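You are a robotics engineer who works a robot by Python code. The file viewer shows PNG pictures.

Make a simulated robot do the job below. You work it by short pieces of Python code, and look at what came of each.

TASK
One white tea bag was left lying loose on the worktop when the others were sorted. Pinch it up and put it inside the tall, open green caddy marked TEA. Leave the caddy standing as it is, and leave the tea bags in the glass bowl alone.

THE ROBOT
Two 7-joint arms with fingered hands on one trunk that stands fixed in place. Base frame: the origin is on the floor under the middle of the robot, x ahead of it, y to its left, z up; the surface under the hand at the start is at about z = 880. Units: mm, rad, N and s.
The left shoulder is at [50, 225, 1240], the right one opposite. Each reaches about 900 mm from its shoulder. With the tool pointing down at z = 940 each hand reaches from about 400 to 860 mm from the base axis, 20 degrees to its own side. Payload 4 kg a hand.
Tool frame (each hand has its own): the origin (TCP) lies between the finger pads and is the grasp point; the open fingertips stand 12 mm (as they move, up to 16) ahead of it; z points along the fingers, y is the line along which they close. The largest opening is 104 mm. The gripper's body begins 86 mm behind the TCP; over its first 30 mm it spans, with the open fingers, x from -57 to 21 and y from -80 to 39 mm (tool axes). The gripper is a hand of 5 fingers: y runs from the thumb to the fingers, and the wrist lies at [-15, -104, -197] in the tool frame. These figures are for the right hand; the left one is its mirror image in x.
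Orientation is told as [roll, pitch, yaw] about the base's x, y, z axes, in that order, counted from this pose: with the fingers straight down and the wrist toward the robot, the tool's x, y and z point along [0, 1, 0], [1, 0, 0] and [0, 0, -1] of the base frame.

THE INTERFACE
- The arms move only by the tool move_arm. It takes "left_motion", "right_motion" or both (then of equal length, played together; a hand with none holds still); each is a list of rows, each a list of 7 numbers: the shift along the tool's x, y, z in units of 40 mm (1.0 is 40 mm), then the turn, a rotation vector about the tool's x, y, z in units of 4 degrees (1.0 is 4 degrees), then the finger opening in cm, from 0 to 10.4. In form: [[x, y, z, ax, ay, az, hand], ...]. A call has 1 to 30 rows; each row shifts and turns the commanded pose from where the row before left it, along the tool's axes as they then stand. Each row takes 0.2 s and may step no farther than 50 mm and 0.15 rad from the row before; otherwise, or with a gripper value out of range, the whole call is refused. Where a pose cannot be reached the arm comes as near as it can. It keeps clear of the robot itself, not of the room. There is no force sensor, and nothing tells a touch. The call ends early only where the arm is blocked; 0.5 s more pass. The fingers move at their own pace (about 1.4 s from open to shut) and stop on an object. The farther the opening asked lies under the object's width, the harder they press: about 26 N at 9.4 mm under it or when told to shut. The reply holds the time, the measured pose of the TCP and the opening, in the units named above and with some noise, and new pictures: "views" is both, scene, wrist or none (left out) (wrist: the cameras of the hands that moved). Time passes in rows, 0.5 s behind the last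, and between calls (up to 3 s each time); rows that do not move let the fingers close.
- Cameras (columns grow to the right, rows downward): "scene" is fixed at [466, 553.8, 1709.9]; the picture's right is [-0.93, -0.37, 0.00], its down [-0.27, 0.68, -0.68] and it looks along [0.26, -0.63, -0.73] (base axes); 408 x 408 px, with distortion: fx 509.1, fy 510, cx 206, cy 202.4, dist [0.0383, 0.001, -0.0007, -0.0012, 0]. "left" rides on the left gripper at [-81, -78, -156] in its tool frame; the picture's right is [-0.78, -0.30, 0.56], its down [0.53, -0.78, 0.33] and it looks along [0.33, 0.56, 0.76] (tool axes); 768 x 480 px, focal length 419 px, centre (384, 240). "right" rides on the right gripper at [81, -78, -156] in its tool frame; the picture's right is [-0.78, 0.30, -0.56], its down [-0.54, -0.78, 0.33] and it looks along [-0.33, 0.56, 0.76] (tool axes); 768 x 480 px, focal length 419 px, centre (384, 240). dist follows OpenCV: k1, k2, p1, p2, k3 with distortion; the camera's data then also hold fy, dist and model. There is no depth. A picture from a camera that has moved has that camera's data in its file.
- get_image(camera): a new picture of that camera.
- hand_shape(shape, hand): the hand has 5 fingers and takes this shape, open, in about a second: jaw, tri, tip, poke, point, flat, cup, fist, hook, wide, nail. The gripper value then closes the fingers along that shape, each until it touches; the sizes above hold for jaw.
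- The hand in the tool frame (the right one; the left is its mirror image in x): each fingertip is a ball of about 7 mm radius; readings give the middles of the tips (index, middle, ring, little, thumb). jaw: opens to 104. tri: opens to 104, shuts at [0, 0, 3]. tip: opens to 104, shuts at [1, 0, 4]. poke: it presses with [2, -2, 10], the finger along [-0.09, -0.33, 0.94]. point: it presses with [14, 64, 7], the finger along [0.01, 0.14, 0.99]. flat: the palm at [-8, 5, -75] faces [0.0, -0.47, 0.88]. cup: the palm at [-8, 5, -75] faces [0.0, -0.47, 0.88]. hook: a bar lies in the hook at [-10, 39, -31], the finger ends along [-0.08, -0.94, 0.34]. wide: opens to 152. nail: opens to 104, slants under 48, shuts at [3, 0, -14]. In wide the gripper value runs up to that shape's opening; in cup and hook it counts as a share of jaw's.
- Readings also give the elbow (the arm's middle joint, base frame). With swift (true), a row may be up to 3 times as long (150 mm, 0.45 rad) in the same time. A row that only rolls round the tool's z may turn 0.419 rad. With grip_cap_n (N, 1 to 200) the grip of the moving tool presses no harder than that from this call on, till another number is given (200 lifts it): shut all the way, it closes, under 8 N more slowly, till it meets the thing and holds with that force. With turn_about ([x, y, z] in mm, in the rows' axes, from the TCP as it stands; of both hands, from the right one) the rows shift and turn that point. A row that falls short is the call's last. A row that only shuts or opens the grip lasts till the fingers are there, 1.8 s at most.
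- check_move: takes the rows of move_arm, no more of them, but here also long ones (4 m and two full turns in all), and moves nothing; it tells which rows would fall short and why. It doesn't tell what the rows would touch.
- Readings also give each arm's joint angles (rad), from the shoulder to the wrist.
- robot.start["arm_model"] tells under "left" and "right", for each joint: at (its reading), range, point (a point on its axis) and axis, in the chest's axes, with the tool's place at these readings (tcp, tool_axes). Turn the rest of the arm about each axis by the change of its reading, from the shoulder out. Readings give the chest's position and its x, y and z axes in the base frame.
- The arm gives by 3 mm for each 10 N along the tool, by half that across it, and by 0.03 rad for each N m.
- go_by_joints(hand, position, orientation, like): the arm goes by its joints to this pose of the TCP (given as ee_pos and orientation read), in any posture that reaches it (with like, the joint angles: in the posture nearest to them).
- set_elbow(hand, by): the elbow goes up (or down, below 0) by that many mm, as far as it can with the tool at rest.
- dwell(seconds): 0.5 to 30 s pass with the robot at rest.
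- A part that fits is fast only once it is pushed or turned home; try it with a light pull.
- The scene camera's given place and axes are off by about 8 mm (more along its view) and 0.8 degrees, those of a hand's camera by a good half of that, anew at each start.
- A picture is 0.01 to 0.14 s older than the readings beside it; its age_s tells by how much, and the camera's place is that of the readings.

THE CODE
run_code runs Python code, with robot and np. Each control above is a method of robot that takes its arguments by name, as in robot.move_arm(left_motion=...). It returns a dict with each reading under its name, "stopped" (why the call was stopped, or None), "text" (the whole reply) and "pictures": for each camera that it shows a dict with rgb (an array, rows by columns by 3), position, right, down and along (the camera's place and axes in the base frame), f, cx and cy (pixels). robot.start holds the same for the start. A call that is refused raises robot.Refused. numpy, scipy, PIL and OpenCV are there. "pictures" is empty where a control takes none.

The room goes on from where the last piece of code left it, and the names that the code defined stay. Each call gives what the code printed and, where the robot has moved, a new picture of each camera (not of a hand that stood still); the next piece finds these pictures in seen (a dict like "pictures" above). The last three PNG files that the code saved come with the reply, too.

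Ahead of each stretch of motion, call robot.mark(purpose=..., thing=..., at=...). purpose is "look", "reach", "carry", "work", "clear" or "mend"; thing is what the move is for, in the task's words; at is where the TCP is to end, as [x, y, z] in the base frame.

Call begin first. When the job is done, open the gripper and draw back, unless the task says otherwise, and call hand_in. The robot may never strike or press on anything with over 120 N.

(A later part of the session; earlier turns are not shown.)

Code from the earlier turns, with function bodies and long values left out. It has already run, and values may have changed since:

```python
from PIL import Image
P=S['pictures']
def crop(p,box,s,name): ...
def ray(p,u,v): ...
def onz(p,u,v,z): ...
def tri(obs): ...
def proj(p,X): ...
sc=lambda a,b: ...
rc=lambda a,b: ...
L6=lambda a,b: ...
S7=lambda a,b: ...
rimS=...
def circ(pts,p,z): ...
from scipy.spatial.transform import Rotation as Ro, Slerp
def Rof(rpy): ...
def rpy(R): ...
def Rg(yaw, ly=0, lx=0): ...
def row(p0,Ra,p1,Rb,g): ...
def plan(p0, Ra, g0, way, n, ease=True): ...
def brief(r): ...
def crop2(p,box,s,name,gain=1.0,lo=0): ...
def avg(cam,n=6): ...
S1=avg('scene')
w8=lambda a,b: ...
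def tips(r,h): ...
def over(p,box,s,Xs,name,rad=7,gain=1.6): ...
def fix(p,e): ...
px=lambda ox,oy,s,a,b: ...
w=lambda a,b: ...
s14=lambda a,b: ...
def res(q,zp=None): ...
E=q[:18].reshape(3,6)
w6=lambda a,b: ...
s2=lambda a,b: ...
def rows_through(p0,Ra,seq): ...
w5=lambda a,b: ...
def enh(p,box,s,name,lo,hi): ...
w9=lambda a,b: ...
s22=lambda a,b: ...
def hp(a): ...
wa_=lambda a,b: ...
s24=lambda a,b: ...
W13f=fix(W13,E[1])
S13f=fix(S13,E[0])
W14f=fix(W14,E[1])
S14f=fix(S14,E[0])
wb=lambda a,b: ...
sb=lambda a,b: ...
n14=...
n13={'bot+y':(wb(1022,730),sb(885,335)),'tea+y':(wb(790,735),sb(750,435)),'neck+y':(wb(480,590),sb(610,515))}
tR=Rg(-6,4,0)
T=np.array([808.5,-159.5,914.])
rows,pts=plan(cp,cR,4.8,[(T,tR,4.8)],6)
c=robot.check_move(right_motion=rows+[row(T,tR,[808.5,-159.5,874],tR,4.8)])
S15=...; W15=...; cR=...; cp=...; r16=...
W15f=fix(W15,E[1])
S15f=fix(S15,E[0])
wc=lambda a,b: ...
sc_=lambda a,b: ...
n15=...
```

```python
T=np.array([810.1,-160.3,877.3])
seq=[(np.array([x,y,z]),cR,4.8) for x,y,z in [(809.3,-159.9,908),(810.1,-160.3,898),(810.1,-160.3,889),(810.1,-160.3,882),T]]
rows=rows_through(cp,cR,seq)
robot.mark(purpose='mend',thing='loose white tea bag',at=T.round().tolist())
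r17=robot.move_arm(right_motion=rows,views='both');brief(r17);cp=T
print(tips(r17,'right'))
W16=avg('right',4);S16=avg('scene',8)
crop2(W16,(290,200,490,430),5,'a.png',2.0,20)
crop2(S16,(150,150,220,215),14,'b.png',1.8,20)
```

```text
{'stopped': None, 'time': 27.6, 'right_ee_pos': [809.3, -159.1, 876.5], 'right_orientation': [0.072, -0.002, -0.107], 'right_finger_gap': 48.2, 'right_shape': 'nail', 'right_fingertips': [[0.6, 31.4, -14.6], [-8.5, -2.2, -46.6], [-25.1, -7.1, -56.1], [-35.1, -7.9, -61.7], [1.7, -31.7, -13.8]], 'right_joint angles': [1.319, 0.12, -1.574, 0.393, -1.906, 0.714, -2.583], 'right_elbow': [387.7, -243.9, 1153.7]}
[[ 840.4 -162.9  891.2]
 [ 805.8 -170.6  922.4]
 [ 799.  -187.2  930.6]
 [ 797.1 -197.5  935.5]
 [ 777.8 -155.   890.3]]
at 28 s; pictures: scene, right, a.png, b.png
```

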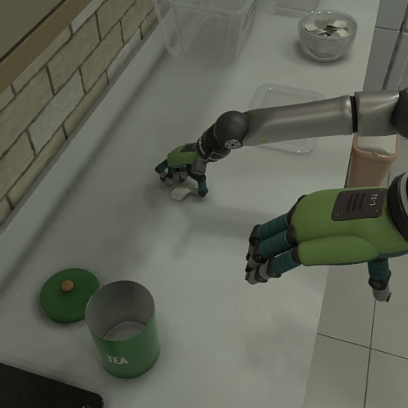

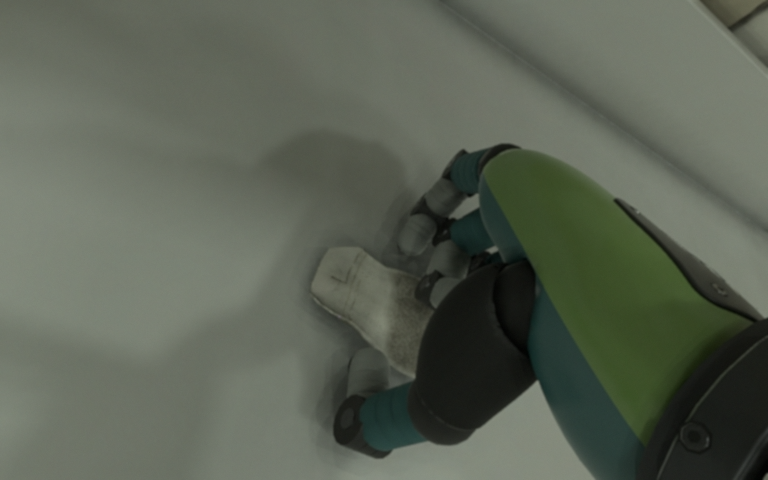

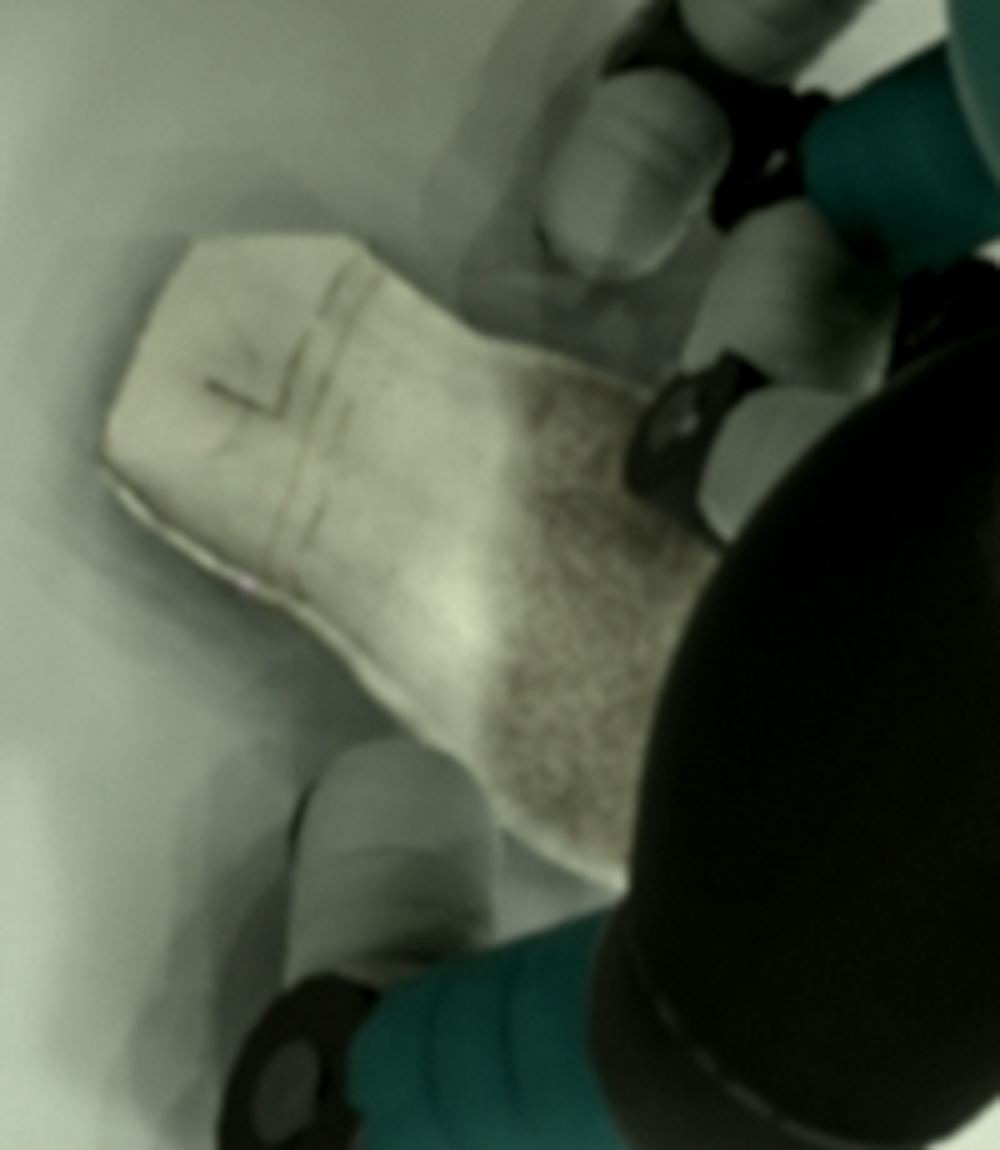

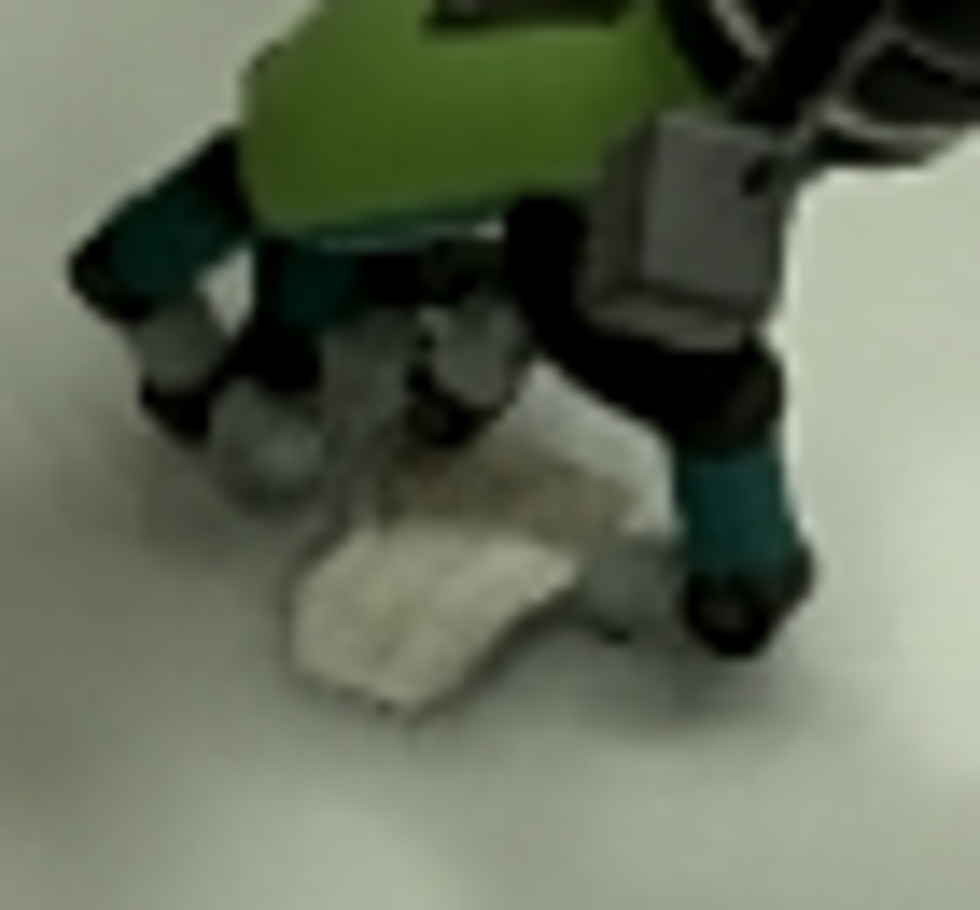

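```python
tp=cp+[0,0,-1.3]
robot.mark(purpose='mend',thing='loose white tea bag',at=tp.round().tolist())
r18=robot.move_arm(right_motion=[row(cp,cR,tp,cR,4.8),[0,0,0,0,0,0,2.5],[0,0,0,0,0,0,2.5]],grip_cap_n=4,views='both');brief(r18);cp=tp
print(tips(r18,'right'))
W17=avg('right',4);S17=avg('scene',8)
crop2(W17,(290,200,490,430),5,'a.png',2.0,20)
crop2(S17,(150,150,220,215),14,'b.png',1.8,20)
```

```text
{'stopped': None, 'time': 29.1, 'right_ee_pos': [808.4, -159.3, 876.2], 'right_orientation': [0.072, -0.004, -0.107], 'right_finger_gap': 26.9, 'right_shape': 'nail', 'right_fingertips': [[2.6, 19.1, -14.4], [-8.9, -3.0, -48.0], [-25.4, -7.1, -55.1], [-35.1, -7.9, -61.7], [2.0, -22.1, -14.9]], 'right_joint angles': [1.318, 0.117, -1.574, 0.387, -1.906, 0.712, -2.583], 'right_elbow': [388.6, -246.0, 1152.9]}
[[ 827.5 -159.8  890.8]
 [ 803.9 -171.2  923.4]
 [ 798.  -187.6  929.3]
 [ 796.1 -197.7  935.2]
 [ 786.5 -156.   891.1]]
at 30 s; pictures: scene, right, a.png, b.png
```

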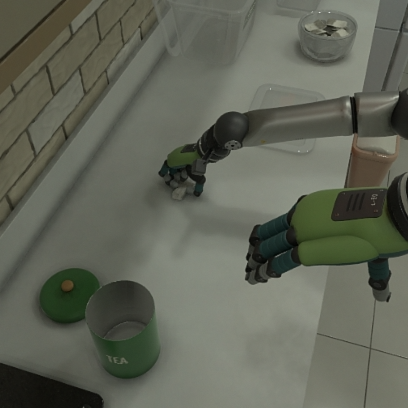

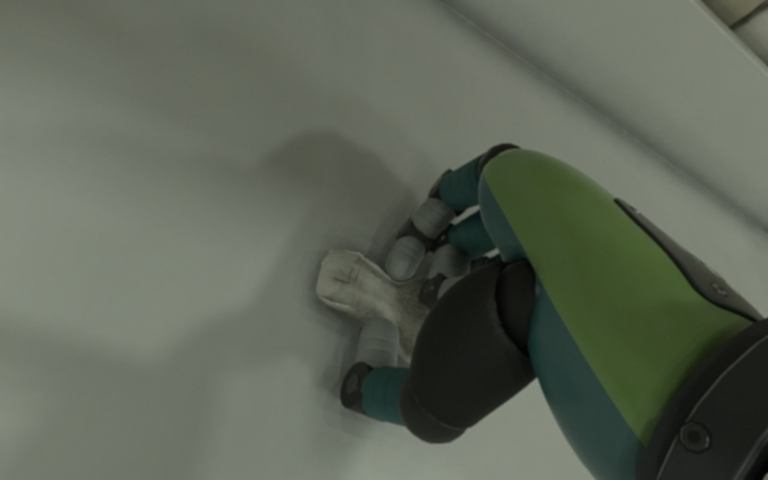

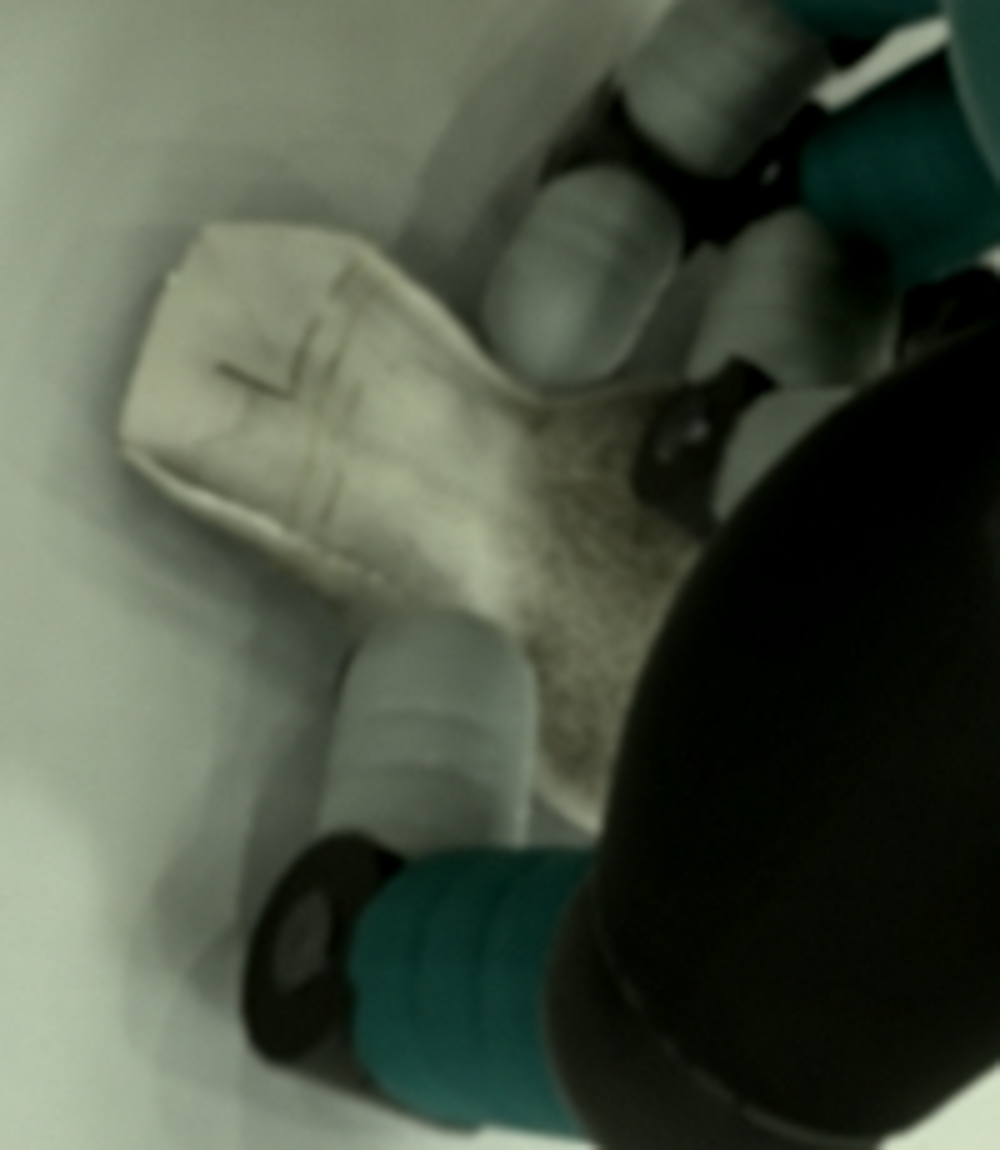

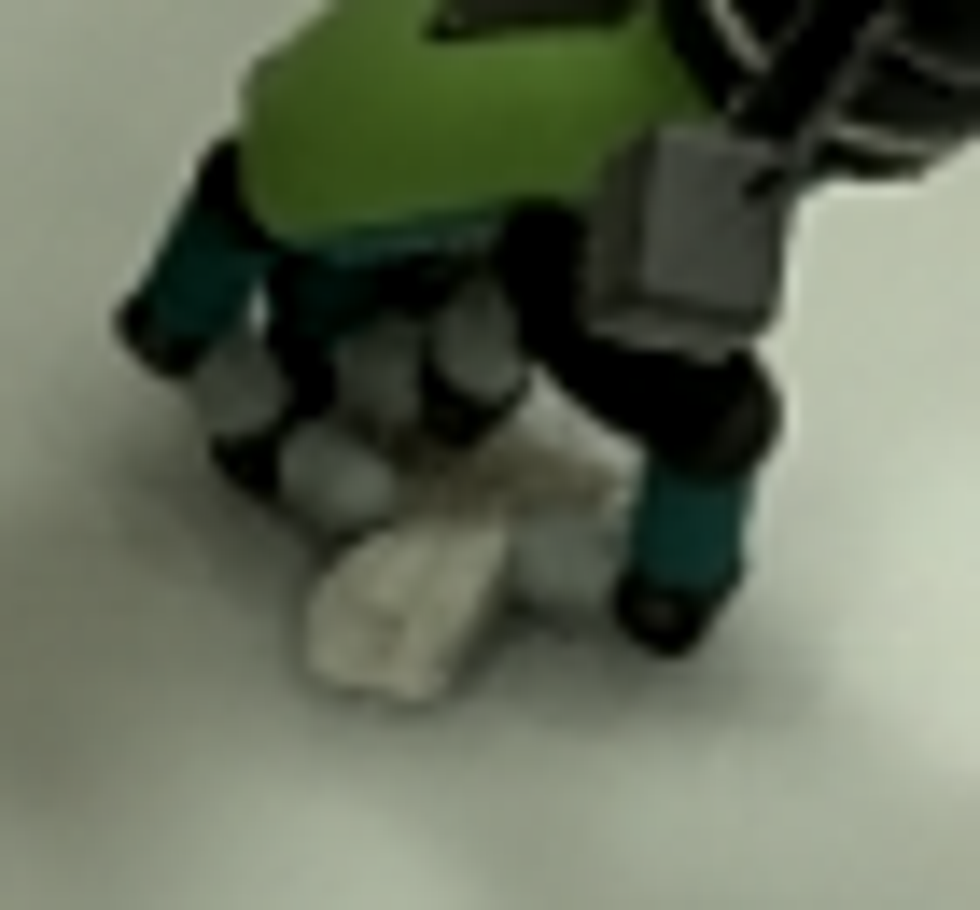

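```python
seq=[(cp+d,cR,2.5) for d in ([0,0,3],[0,0,9],[0,0,17],[0,0,25],[0,0,33])]
rows=rows_through(cp,cR,seq)
robot.mark(purpose='carry',thing='loose white tea bag',at=seq[-1][0].round().tolist())
r19=robot.move_arm(right_motion=rows,views='both');brief(r19);cp=seq[-1][0]
W18=avg('right',2);S18=avg('scene',2)
crop2(W18,(290,200,490,430),5,'a.png',2.0,20)
crop2(S18,(150,140,220,210),14,'b.png',1.8,20)
```

```text
{'stopped': None, 'time': 30.9, 'right_ee_pos': [808.0, -160.4, 908.5], 'right_orientation': [0.072, -0.004, -0.107], 'right_finger_gap': 17.3, 'right_shape': 'nail', 'right_fingertips': [[3.3, 14.8, -12.4], [-8.2, -4.0, -49.6], [-24.6, -6.0, -57.5], [-35.6, -7.6, -62.5], [2.1, -17.8, -14.9]], 'right_joint angles': [1.37, 0.183, -1.593, 0.527, -1.932, 0.777, -2.503], 'right_elbow': [389.1, -269.7, 1171.5]}
at 31 s; pictures: scene, right, a.png, b.png
```

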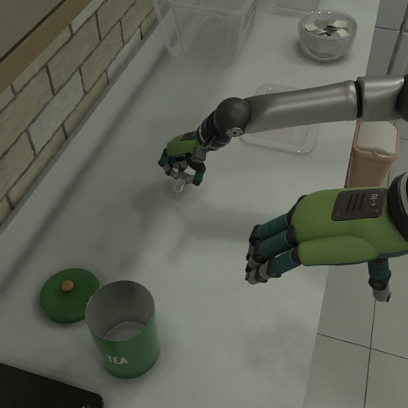

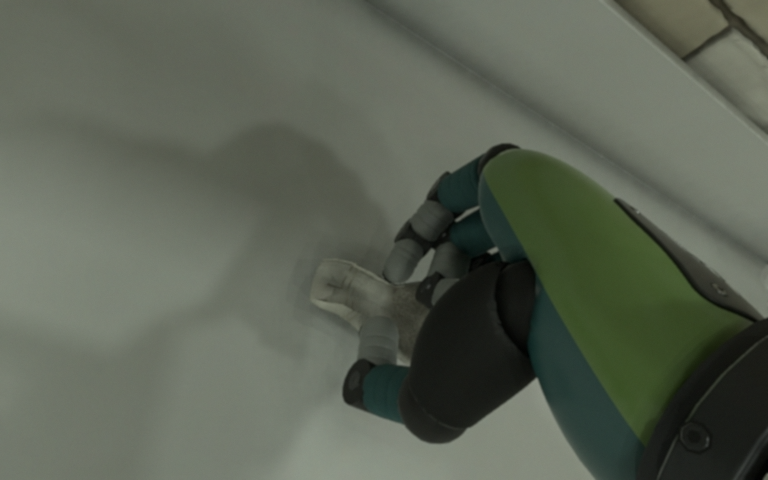

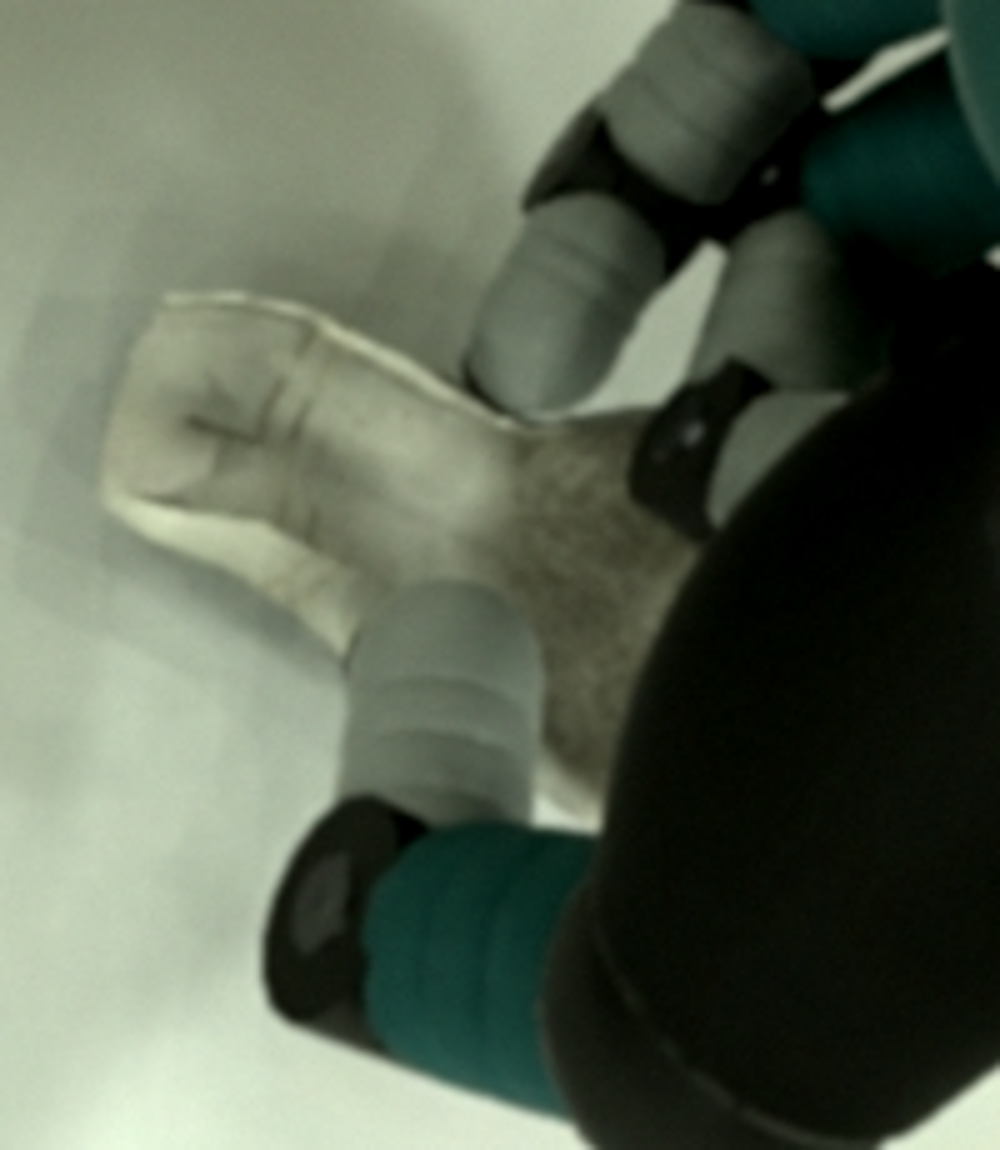

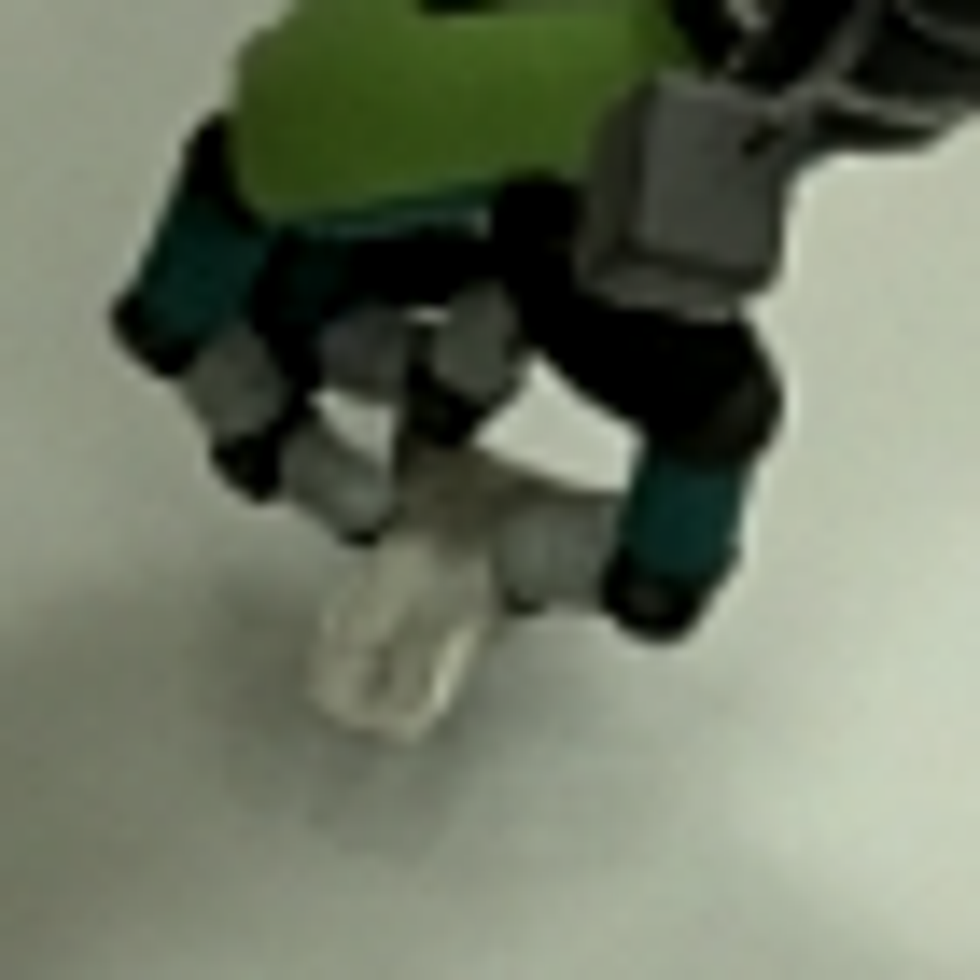

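```python
Rm=Rof(r16['right_orientation']);pm=np.array(r16['right_ee_pos'])
J={'tIP':(wc(420,1075),sc_(755,575),11),'tMCP':(wc(750,1030),sc_(735,385),13),'iDIP':(wc(765,50),sc_(175,385),9),'iPIP':(np.array([464,172.]),sc_(95,255),10),'mDIP':(wc(790,440),sc_(450,385),9)}
for k,(a,b,r_) in J.items():
    X,e=tri([(W15f,*a),(S15f,*b)]);print(k,Rm.T@(X-pm),e)
Rm=Rof(r19['right_orientation']);pm=np.array(r19['right_ee_pos'])
W18f=fix(W18,E[1]);S18f=fix(S18,E[0]);wd=lambda a,b:px(290,200,5,a,b)
for k,(a,b) in {'top+y':(wd(103,497),sc_(408,742)),'top-y':(wd(163,300),sc_(315,690)),'staple':(wd(230,432),sc_(380,670)),'tIP':(wd(350,900),sc_(665,585)),'iDIP':(wd(610,175),sc_(255,460))}.items():
    X,e=tri([(W18f,*a),(S18f,*b)]);print(k,Rm.T@(X-pm),e)
for yaw,ly,lx in [(30,0,14),(30,0,18),(20,8,12),(20,10,14),(10,14,10),(10,16,13),(0,20,8),(0,22,11),(-10,26,8),(-10,30,8)]:
    R_=Rg(yaw,ly,lx);T=np.array([739.5,220,1030])-R_@np.array([2.5,-1.5,-13.5])
    r=robot.check_move(right_motion=[row(cp,cR,T,R_,2.5)])
    wr=T+R_@np.array([-15,-104,-197]);print(yaw,ly,lx,round(np.linalg.norm(wr-[50,-225,1240])),r['text'].split('\n')[0][:150])
```

```text
tIP [  4.4 -51.9 -25.7] [3.5, 3.5]
tMCP [  6.6 -49.6 -63.6] [2.7, 2.7]
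iDIP [  5.9  45.1 -24. ] [0.4, 0.4]
iPIP [  2.6  60.7 -42.4] [1.3, 1.3]
mDIP [  3.4  -2.1 -42.7] [0.9, 0.9]
top+y [ 32.3 -10.8   1. ] [0.4, 0.4]
top-y [37.6  2.6 -8.1] [0.7, 0.7]
staple [26.8 -2.9 -5.8] [0.3, 0.3]
tIP [ 13.2 -41.8 -30.3] [2.7, 2.7]
iDIP [  9.8  29.4 -22.1] [0.7, 0.7]
30 0 14 679 every row is in reach
30 0 18 669 every row is in reach
20 8 12 679 every row is in reach
20 10 14 674 every row is in reach
10 14 10 679 every row is in reach
10 16 13 671 every row is in reach
0 20 8 676 every row is in reach
0 22 11 669 every row is in reach
-10 26 8 671 every row is in reach
-10 30 8 664 every row is in reach
at 31 s; pictures: scene
```

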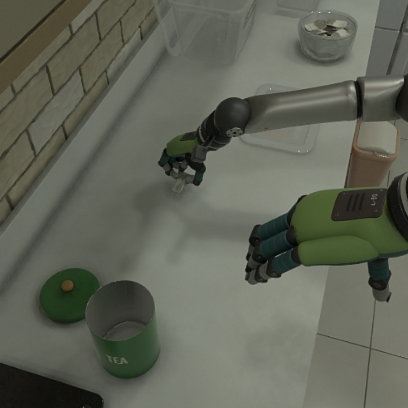

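```python
tR=Rg(-2,23,9.5)
bagc=np.array([6,-2,-9.])
T=np.array([739.5,220,0])-tR@bagc; T[2]=1037-(tR@np.array([2.5,-1.5,-13.5]))[2]
print(T)
sl=Slerp([0,1],Ro.from_matrix([cR,tR]))
way=[(np.array([804,-143,955.]),sl(.12).as_matrix(),2.5),(np.array([786,-60,1025.]),sl(.4).as_matrix(),2.5),(np.array([760,75,1060.]),sl(.78).as_matrix(),2.5),(np.array([742,180,1054.]),sl(1).as_matrix(),2.5),(T,tR,2.5)]
rows,pts=plan(cp,cR,2.5,way,15)
print(pts)
c=robot.check_move(right_motion=rows);print(c['text'])
if 'every row is in reach' in c['text']:
    robot.mark(purpose='carry',thing='loose white tea bag',at=T.round().tolist())
    r20=robot.move_arm(right_motion=rows,views='both');brief(r20);cp,cR=T,tR
    print(tips(r20,'right'))
    crop2(r20['pictures']['right'],(190,130,570,480),3,'a.png',1.8,10)
    crop2(r20['pictures']['scene'],(50,220,200,390),6,'b.png',1.8,10)
```

```text
[ 742.9  217.7 1024. ]
[[ 808.3 -155.7  924. ]
 [ 805.6 -148.1  944.5]
 [ 801.8 -134.8  967.8]
 [ 796.8 -113.5  990.9]
 [ 790.8  -84.7 1011.8]
 [ 784.3  -51.1 1029. ]
 [ 777.6  -15.2 1041.9]
 [ 770.5   22.1 1051.1]
 [ 763.    60.4 1057.8]
 [ 755.    98.7 1063.1]
 [ 747.9  134.6 1064.8]
 [ 743.2  165.1 1060.1]
 [ 741.7  188.8 1048.7]
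 [ 742.2  205.9 1035. ]
 [ 742.9  217.7 1024. ]]
every row is in reach
right fingertips at the last pose, as now bent (base frame): [[753.0, 215.0, 1039.0], [728.0, 193.0, 1064.0], [724.0, 174.0, 1065.0], [721.0, 162.0, 1066.0], [721.0, 216.0, 1036.0]]
{'stopped': None, 'time': 34.9, 'right_ee_pos': [740.4, 217.5, 1024.0], 'right_orientation': [0.405, -0.153, -0.103], 'right_finger_gap': 16.4, 'right_shape': 'nail', 'right_fingertips': [[2.9, 14.5, -12.6], [-7.7, -4.0, -48.1], [-24.6, -6.0, -57.5], [-35.6, -7.6, -62.5], [2.1, -17.8, -14.9]], 'right_joint angles': [1.471, -0.311, -1.587, 0.56, -2.239, 0.792, -1.784], 'right_elbow': [378.5, -101.0, 1208.3]}
[[ 752.5  213.9 1038.8]
 [ 727.5  192.7 1064.1]
 [ 723.3  173.8 1065.7]
 [ 720.5  161.9 1065.8]
 [ 720.3  215.6 1035.6]]
at 35 s; pictures: scene, right, a.png, b.png
```

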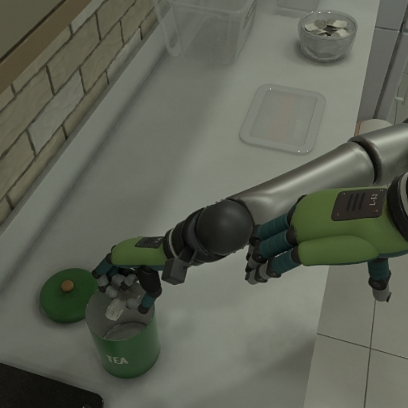

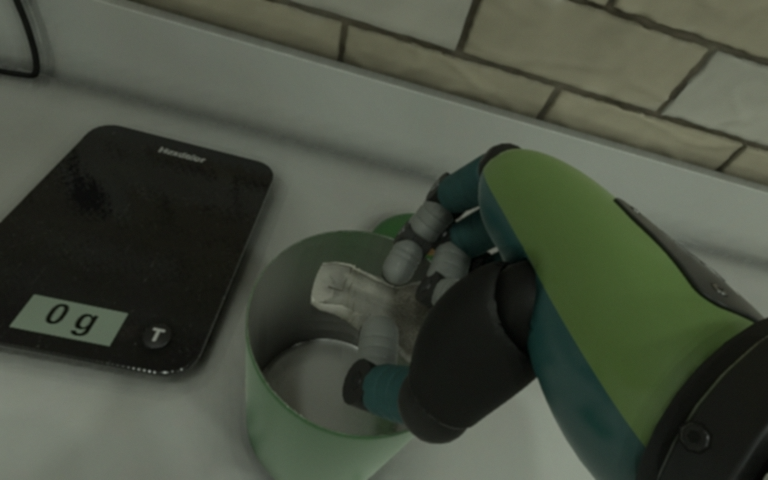

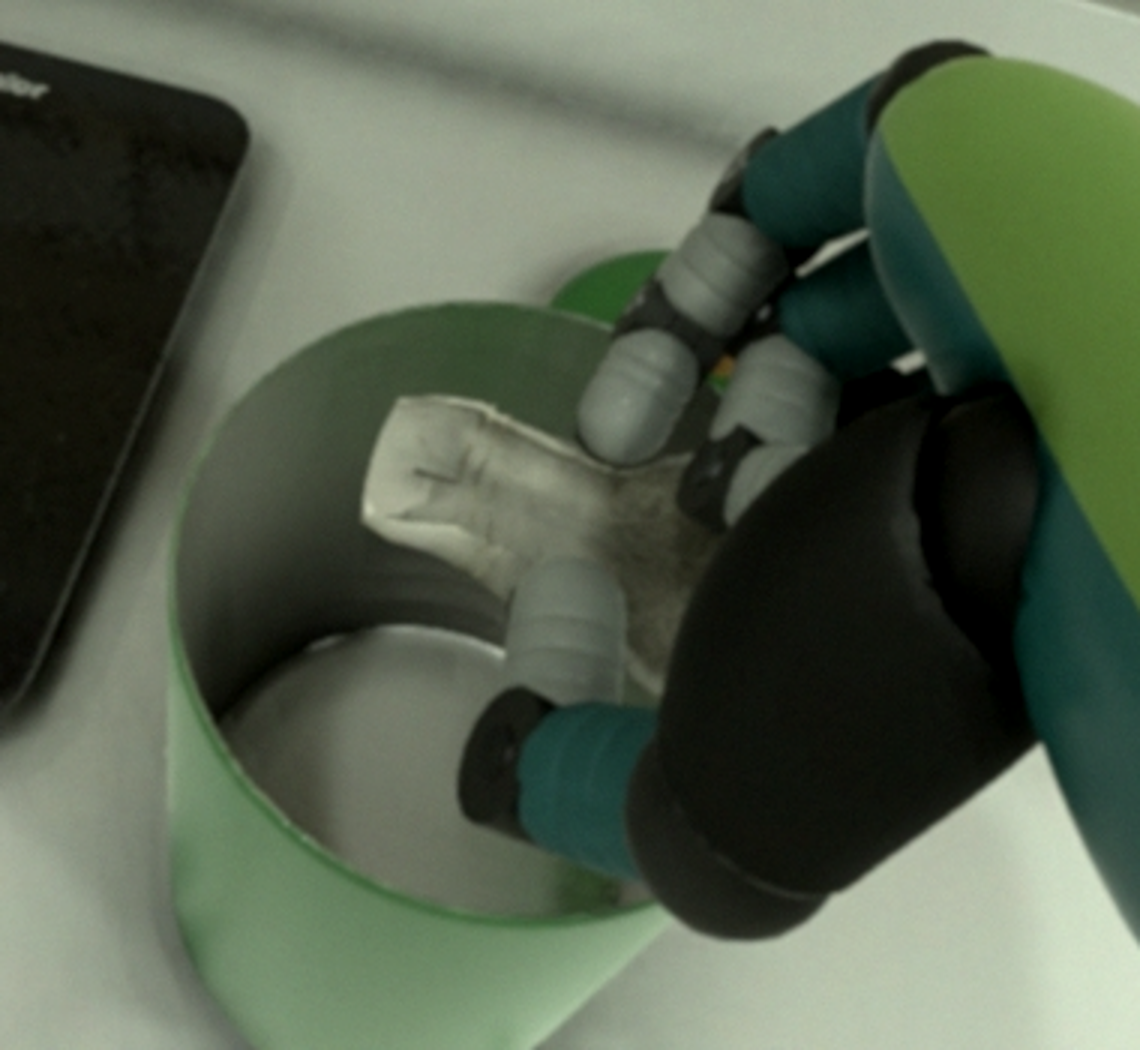

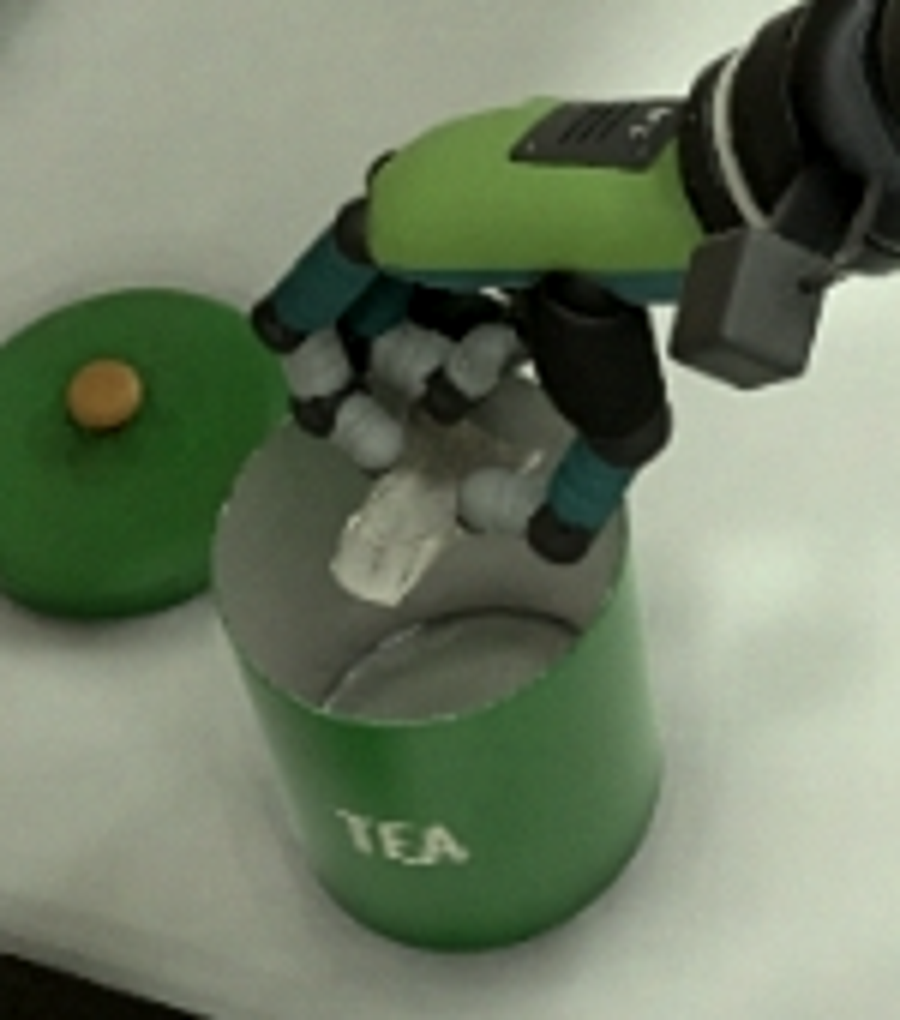

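```python
Wf=fix(r20['pictures']['right'],E[1])
rimW=[px(190,130,3,*u) for u in [(600,322),(520,303),(440,303),(350,325),(270,372),(205,450),(175,540),(178,640),(215,745),(290,825),(380,885),(470,915),(560,921),(640,908)]]
for z in (1012,1016,1020,1024): print(z,circ(rimW,Wf,z),circ(rimS,fix(S1,E[0]),z)[0])
Rm=Rof(r20['right_orientation']);pm=np.array(r20['right_ee_pos'])
for k,v in {'bag flap':[36,-3,-3],'bag tea':[-22,0,-15],'bagc':[6,-2,-9],'thumbIP open':[1,-55,-24]}.items(): print(k,pm+Rm@v)
```

```text
1012 (array([742.8, 221. ,  53.3]), np.float64(0.1634747272962532)) [741.7 217.4  52.8]
1016 (array([740.4, 221.3,  52.1]), np.float64(0.15970214701695654)) [740.1 219.3  52.5]
1020 (array([738. , 221.7,  50.9]), np.float64(0.1559295667376524)) [738.5 221.2  52.2]
1024 (array([735.6, 222. ,  49.6]), np.float64(0.1521569864583277)) [736.9 223.1  51.9]
bag flap [ 738.2  249.8 1040.3]
bag tea [ 736.9  191.6 1029.1]
bagc [ 737.   219.8 1034.2]
thumbIP open [ 682.   214.9 1037.8]
at 35 s; pictures: none, as the robot has not moved
```

```python
tp=cp+[2.5,0.5,-4]
robot.mark(purpose='clear',thing='loose white tea bag',at=tp.round().tolist())
r21=robot.move_arm(right_motion=[row(cp,cR,tp,cR,2.5),[0,0,0,0,0,0,4.8],[0,0,0,0,0,0,4.8]],views='both');brief(r21);cp=tp
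a=robot.get_image(camera='right')['pictures']['right'];b=robot.get_image(camera='scene')['pictures']['scene']
crop2(a,(190,130,570,480),3,'a.png',1.8,10)
crop2(b,(50,220,200,390),6,'b.png',1.8,10)
```

```text
{'stopped': None, 'time': 36.2, 'right_ee_pos': [743.0, 219.0, 1021.4], 'right_orientation': [0.407, -0.154, -0.101], 'right_finger_gap': 47.9, 'right_shape': 'nail', 'right_fingertips': [[1.3, 30.9, -13.4], [-6.7, -3.2, -46.7], [-24.5, -6.8, -56.2], [-37.0, -8.0, -61.9], [0.4, -32.3, -14.3]], 'right_joint angles': [1.464, -0.328, -1.587, 0.52, -2.234, 0.775, -1.805], 'right_elbow': [373.0, -92.1, 1202.8]}
at 36 s; pictures: scene, right, a.png, b.png
```

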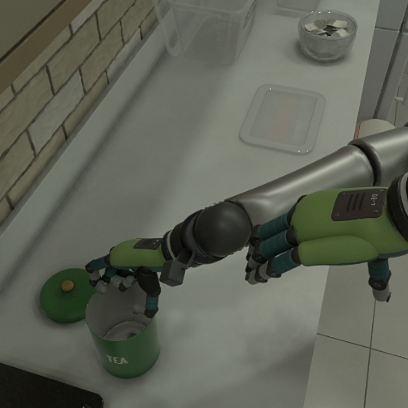

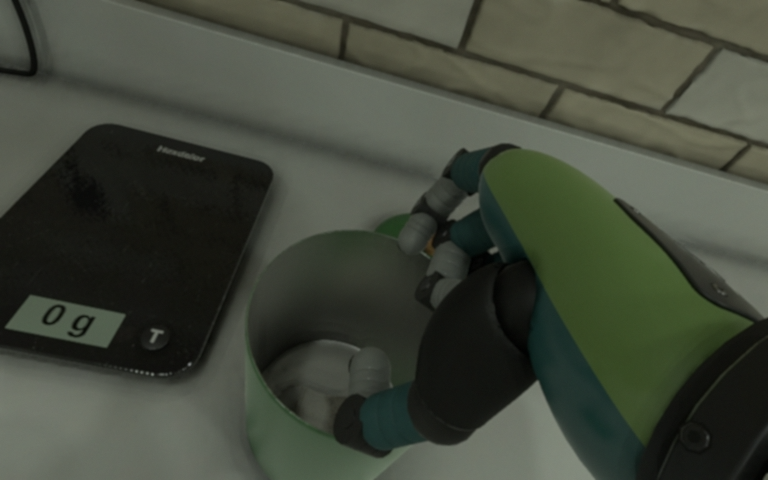

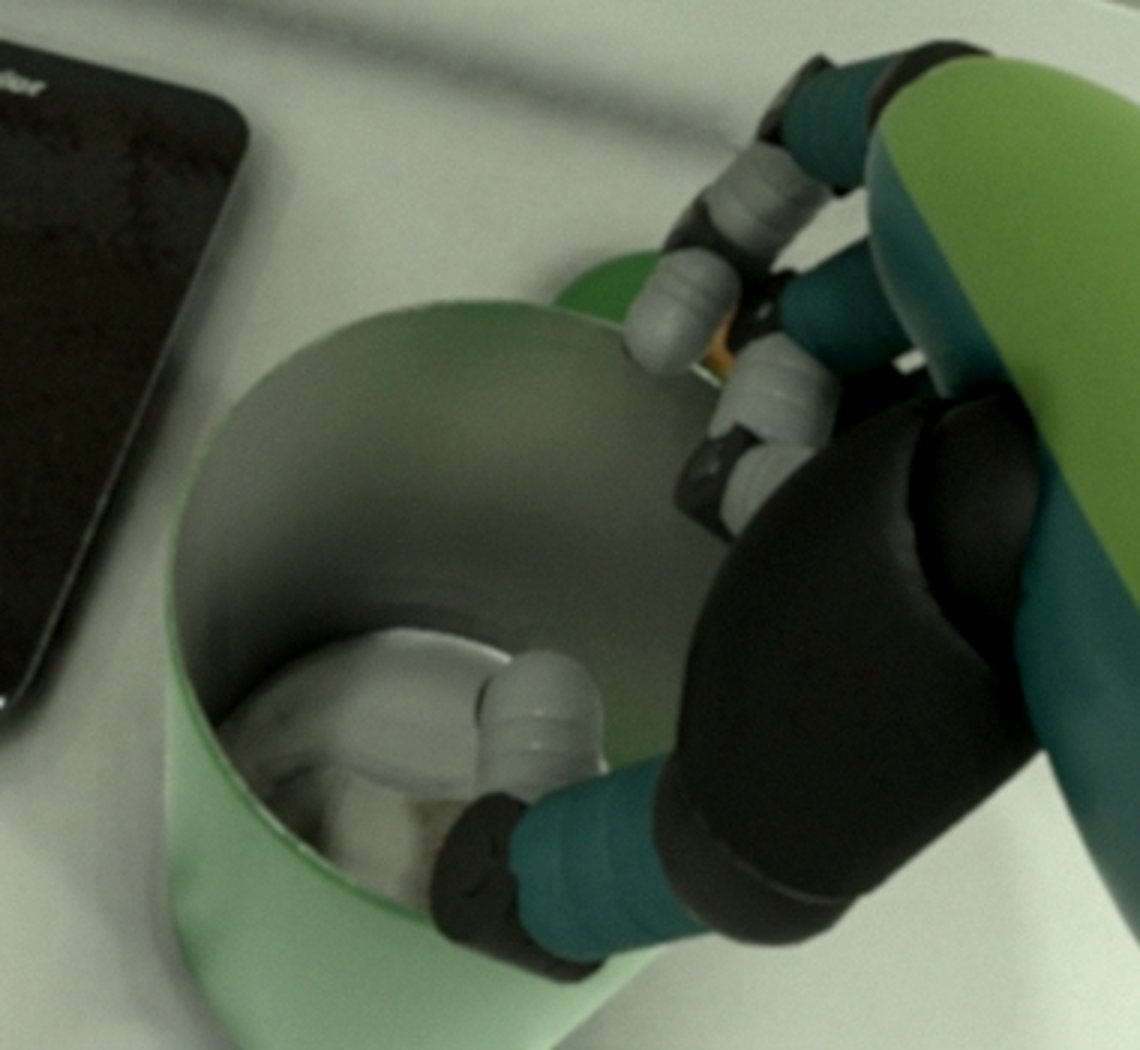

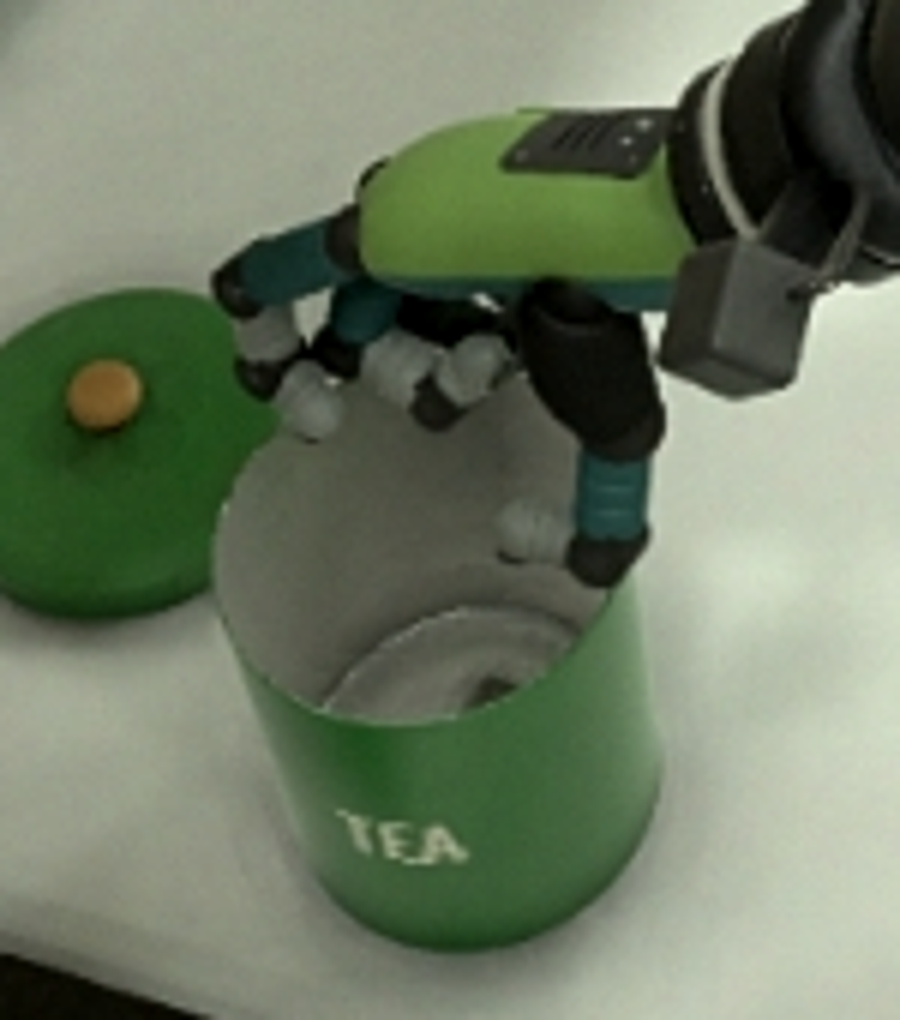

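```python
tR=Rg(0,10,4);T=np.array([665,20,1125.]);sl=Slerp([0,1],Ro.from_matrix([cR,tR]))
rows,pts=plan(cp,cR,4.8,[(cp+[-6,-10,38],sl(.08).as_matrix(),4.8),(np.array([705,125,1105.]),sl(.5).as_matrix(),4.8),(T,tR,4.8)],9)
for r_,p_ in zip(rows,pts): r_[6]=10.4 if p_[2]>1060 else 4.8
print(pts)
c=robot.check_move(right_motion=rows);print(c['text'])
if 'every row is in reach' in c['text']:
    robot.mark(purpose='clear',thing='green TEA caddy',at=T.tolist())
    r22=robot.move_arm(right_motion=rows,views='both');brief(r22);cp,cR=T,tR
    Se=avg('scene',6)
    im=np.concatenate([P['scene']['rgb'],Se['rgb']],1)
    Image.fromarray(np.clip(im*1.5,0,255).astype('uint8')).resize((1632,816),Image.BICUBIC).save('a.png')
    im=np.concatenate([P['scene']['rgb'][265:385,70:175],Se['rgb'][265:385,70:175]],1)
    Image.fromarray(np.clip(im*1.8,0,255).astype('uint8')).resize((1470,840),Image.BICUBIC).save('b.png')
```

```text
[[ 743.3  215.2 1036.8]
 [ 738.9  207.2 1059.9]
 [ 730.2  187.6 1080.9]
 [ 717.4  156.4 1096.1]
 [ 703.2  120.3 1106.1]
 [ 690.2   86.6 1113.4]
 [ 679.2   57.6 1118.8]
 [ 670.6   34.8 1122.6]
 [ 665.    20.  1125. ]]
every row is in reach
right fingertips at the last pose, as now bent (base frame): [[694.0, 19.0, 1141.0], [656.0, 4.0, 1169.0], [653.0, -14.0, 1175.0], [651.0, -27.0, 1179.0], [631.0, 19.0, 1137.0]]
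{'stopped': None, 'time': 38.5, 'right_ee_pos': [664.4, 18.5, 1123.0], 'right_orientation': [0.18, -0.072, -0.012], 'right_finger_gap': 95.8, 'right_shape': 'nail', 'right_fingertips': [[0.7, 58.3, 2.1], [-6.7, -3.2, -46.7], [-24.5, -6.8, -56.2], [-36.0, -8.1, -61.7], [-1.0, -60.0, 1.1]], 'right_joint angles': [1.691, 0.323, -1.55, 1.442, -2.073, 1.213, -1.861], 'right_elbow': [386.4, -316.1, 1281.0]}
at 39 s; pictures: scene, right, a.png, b.png
```

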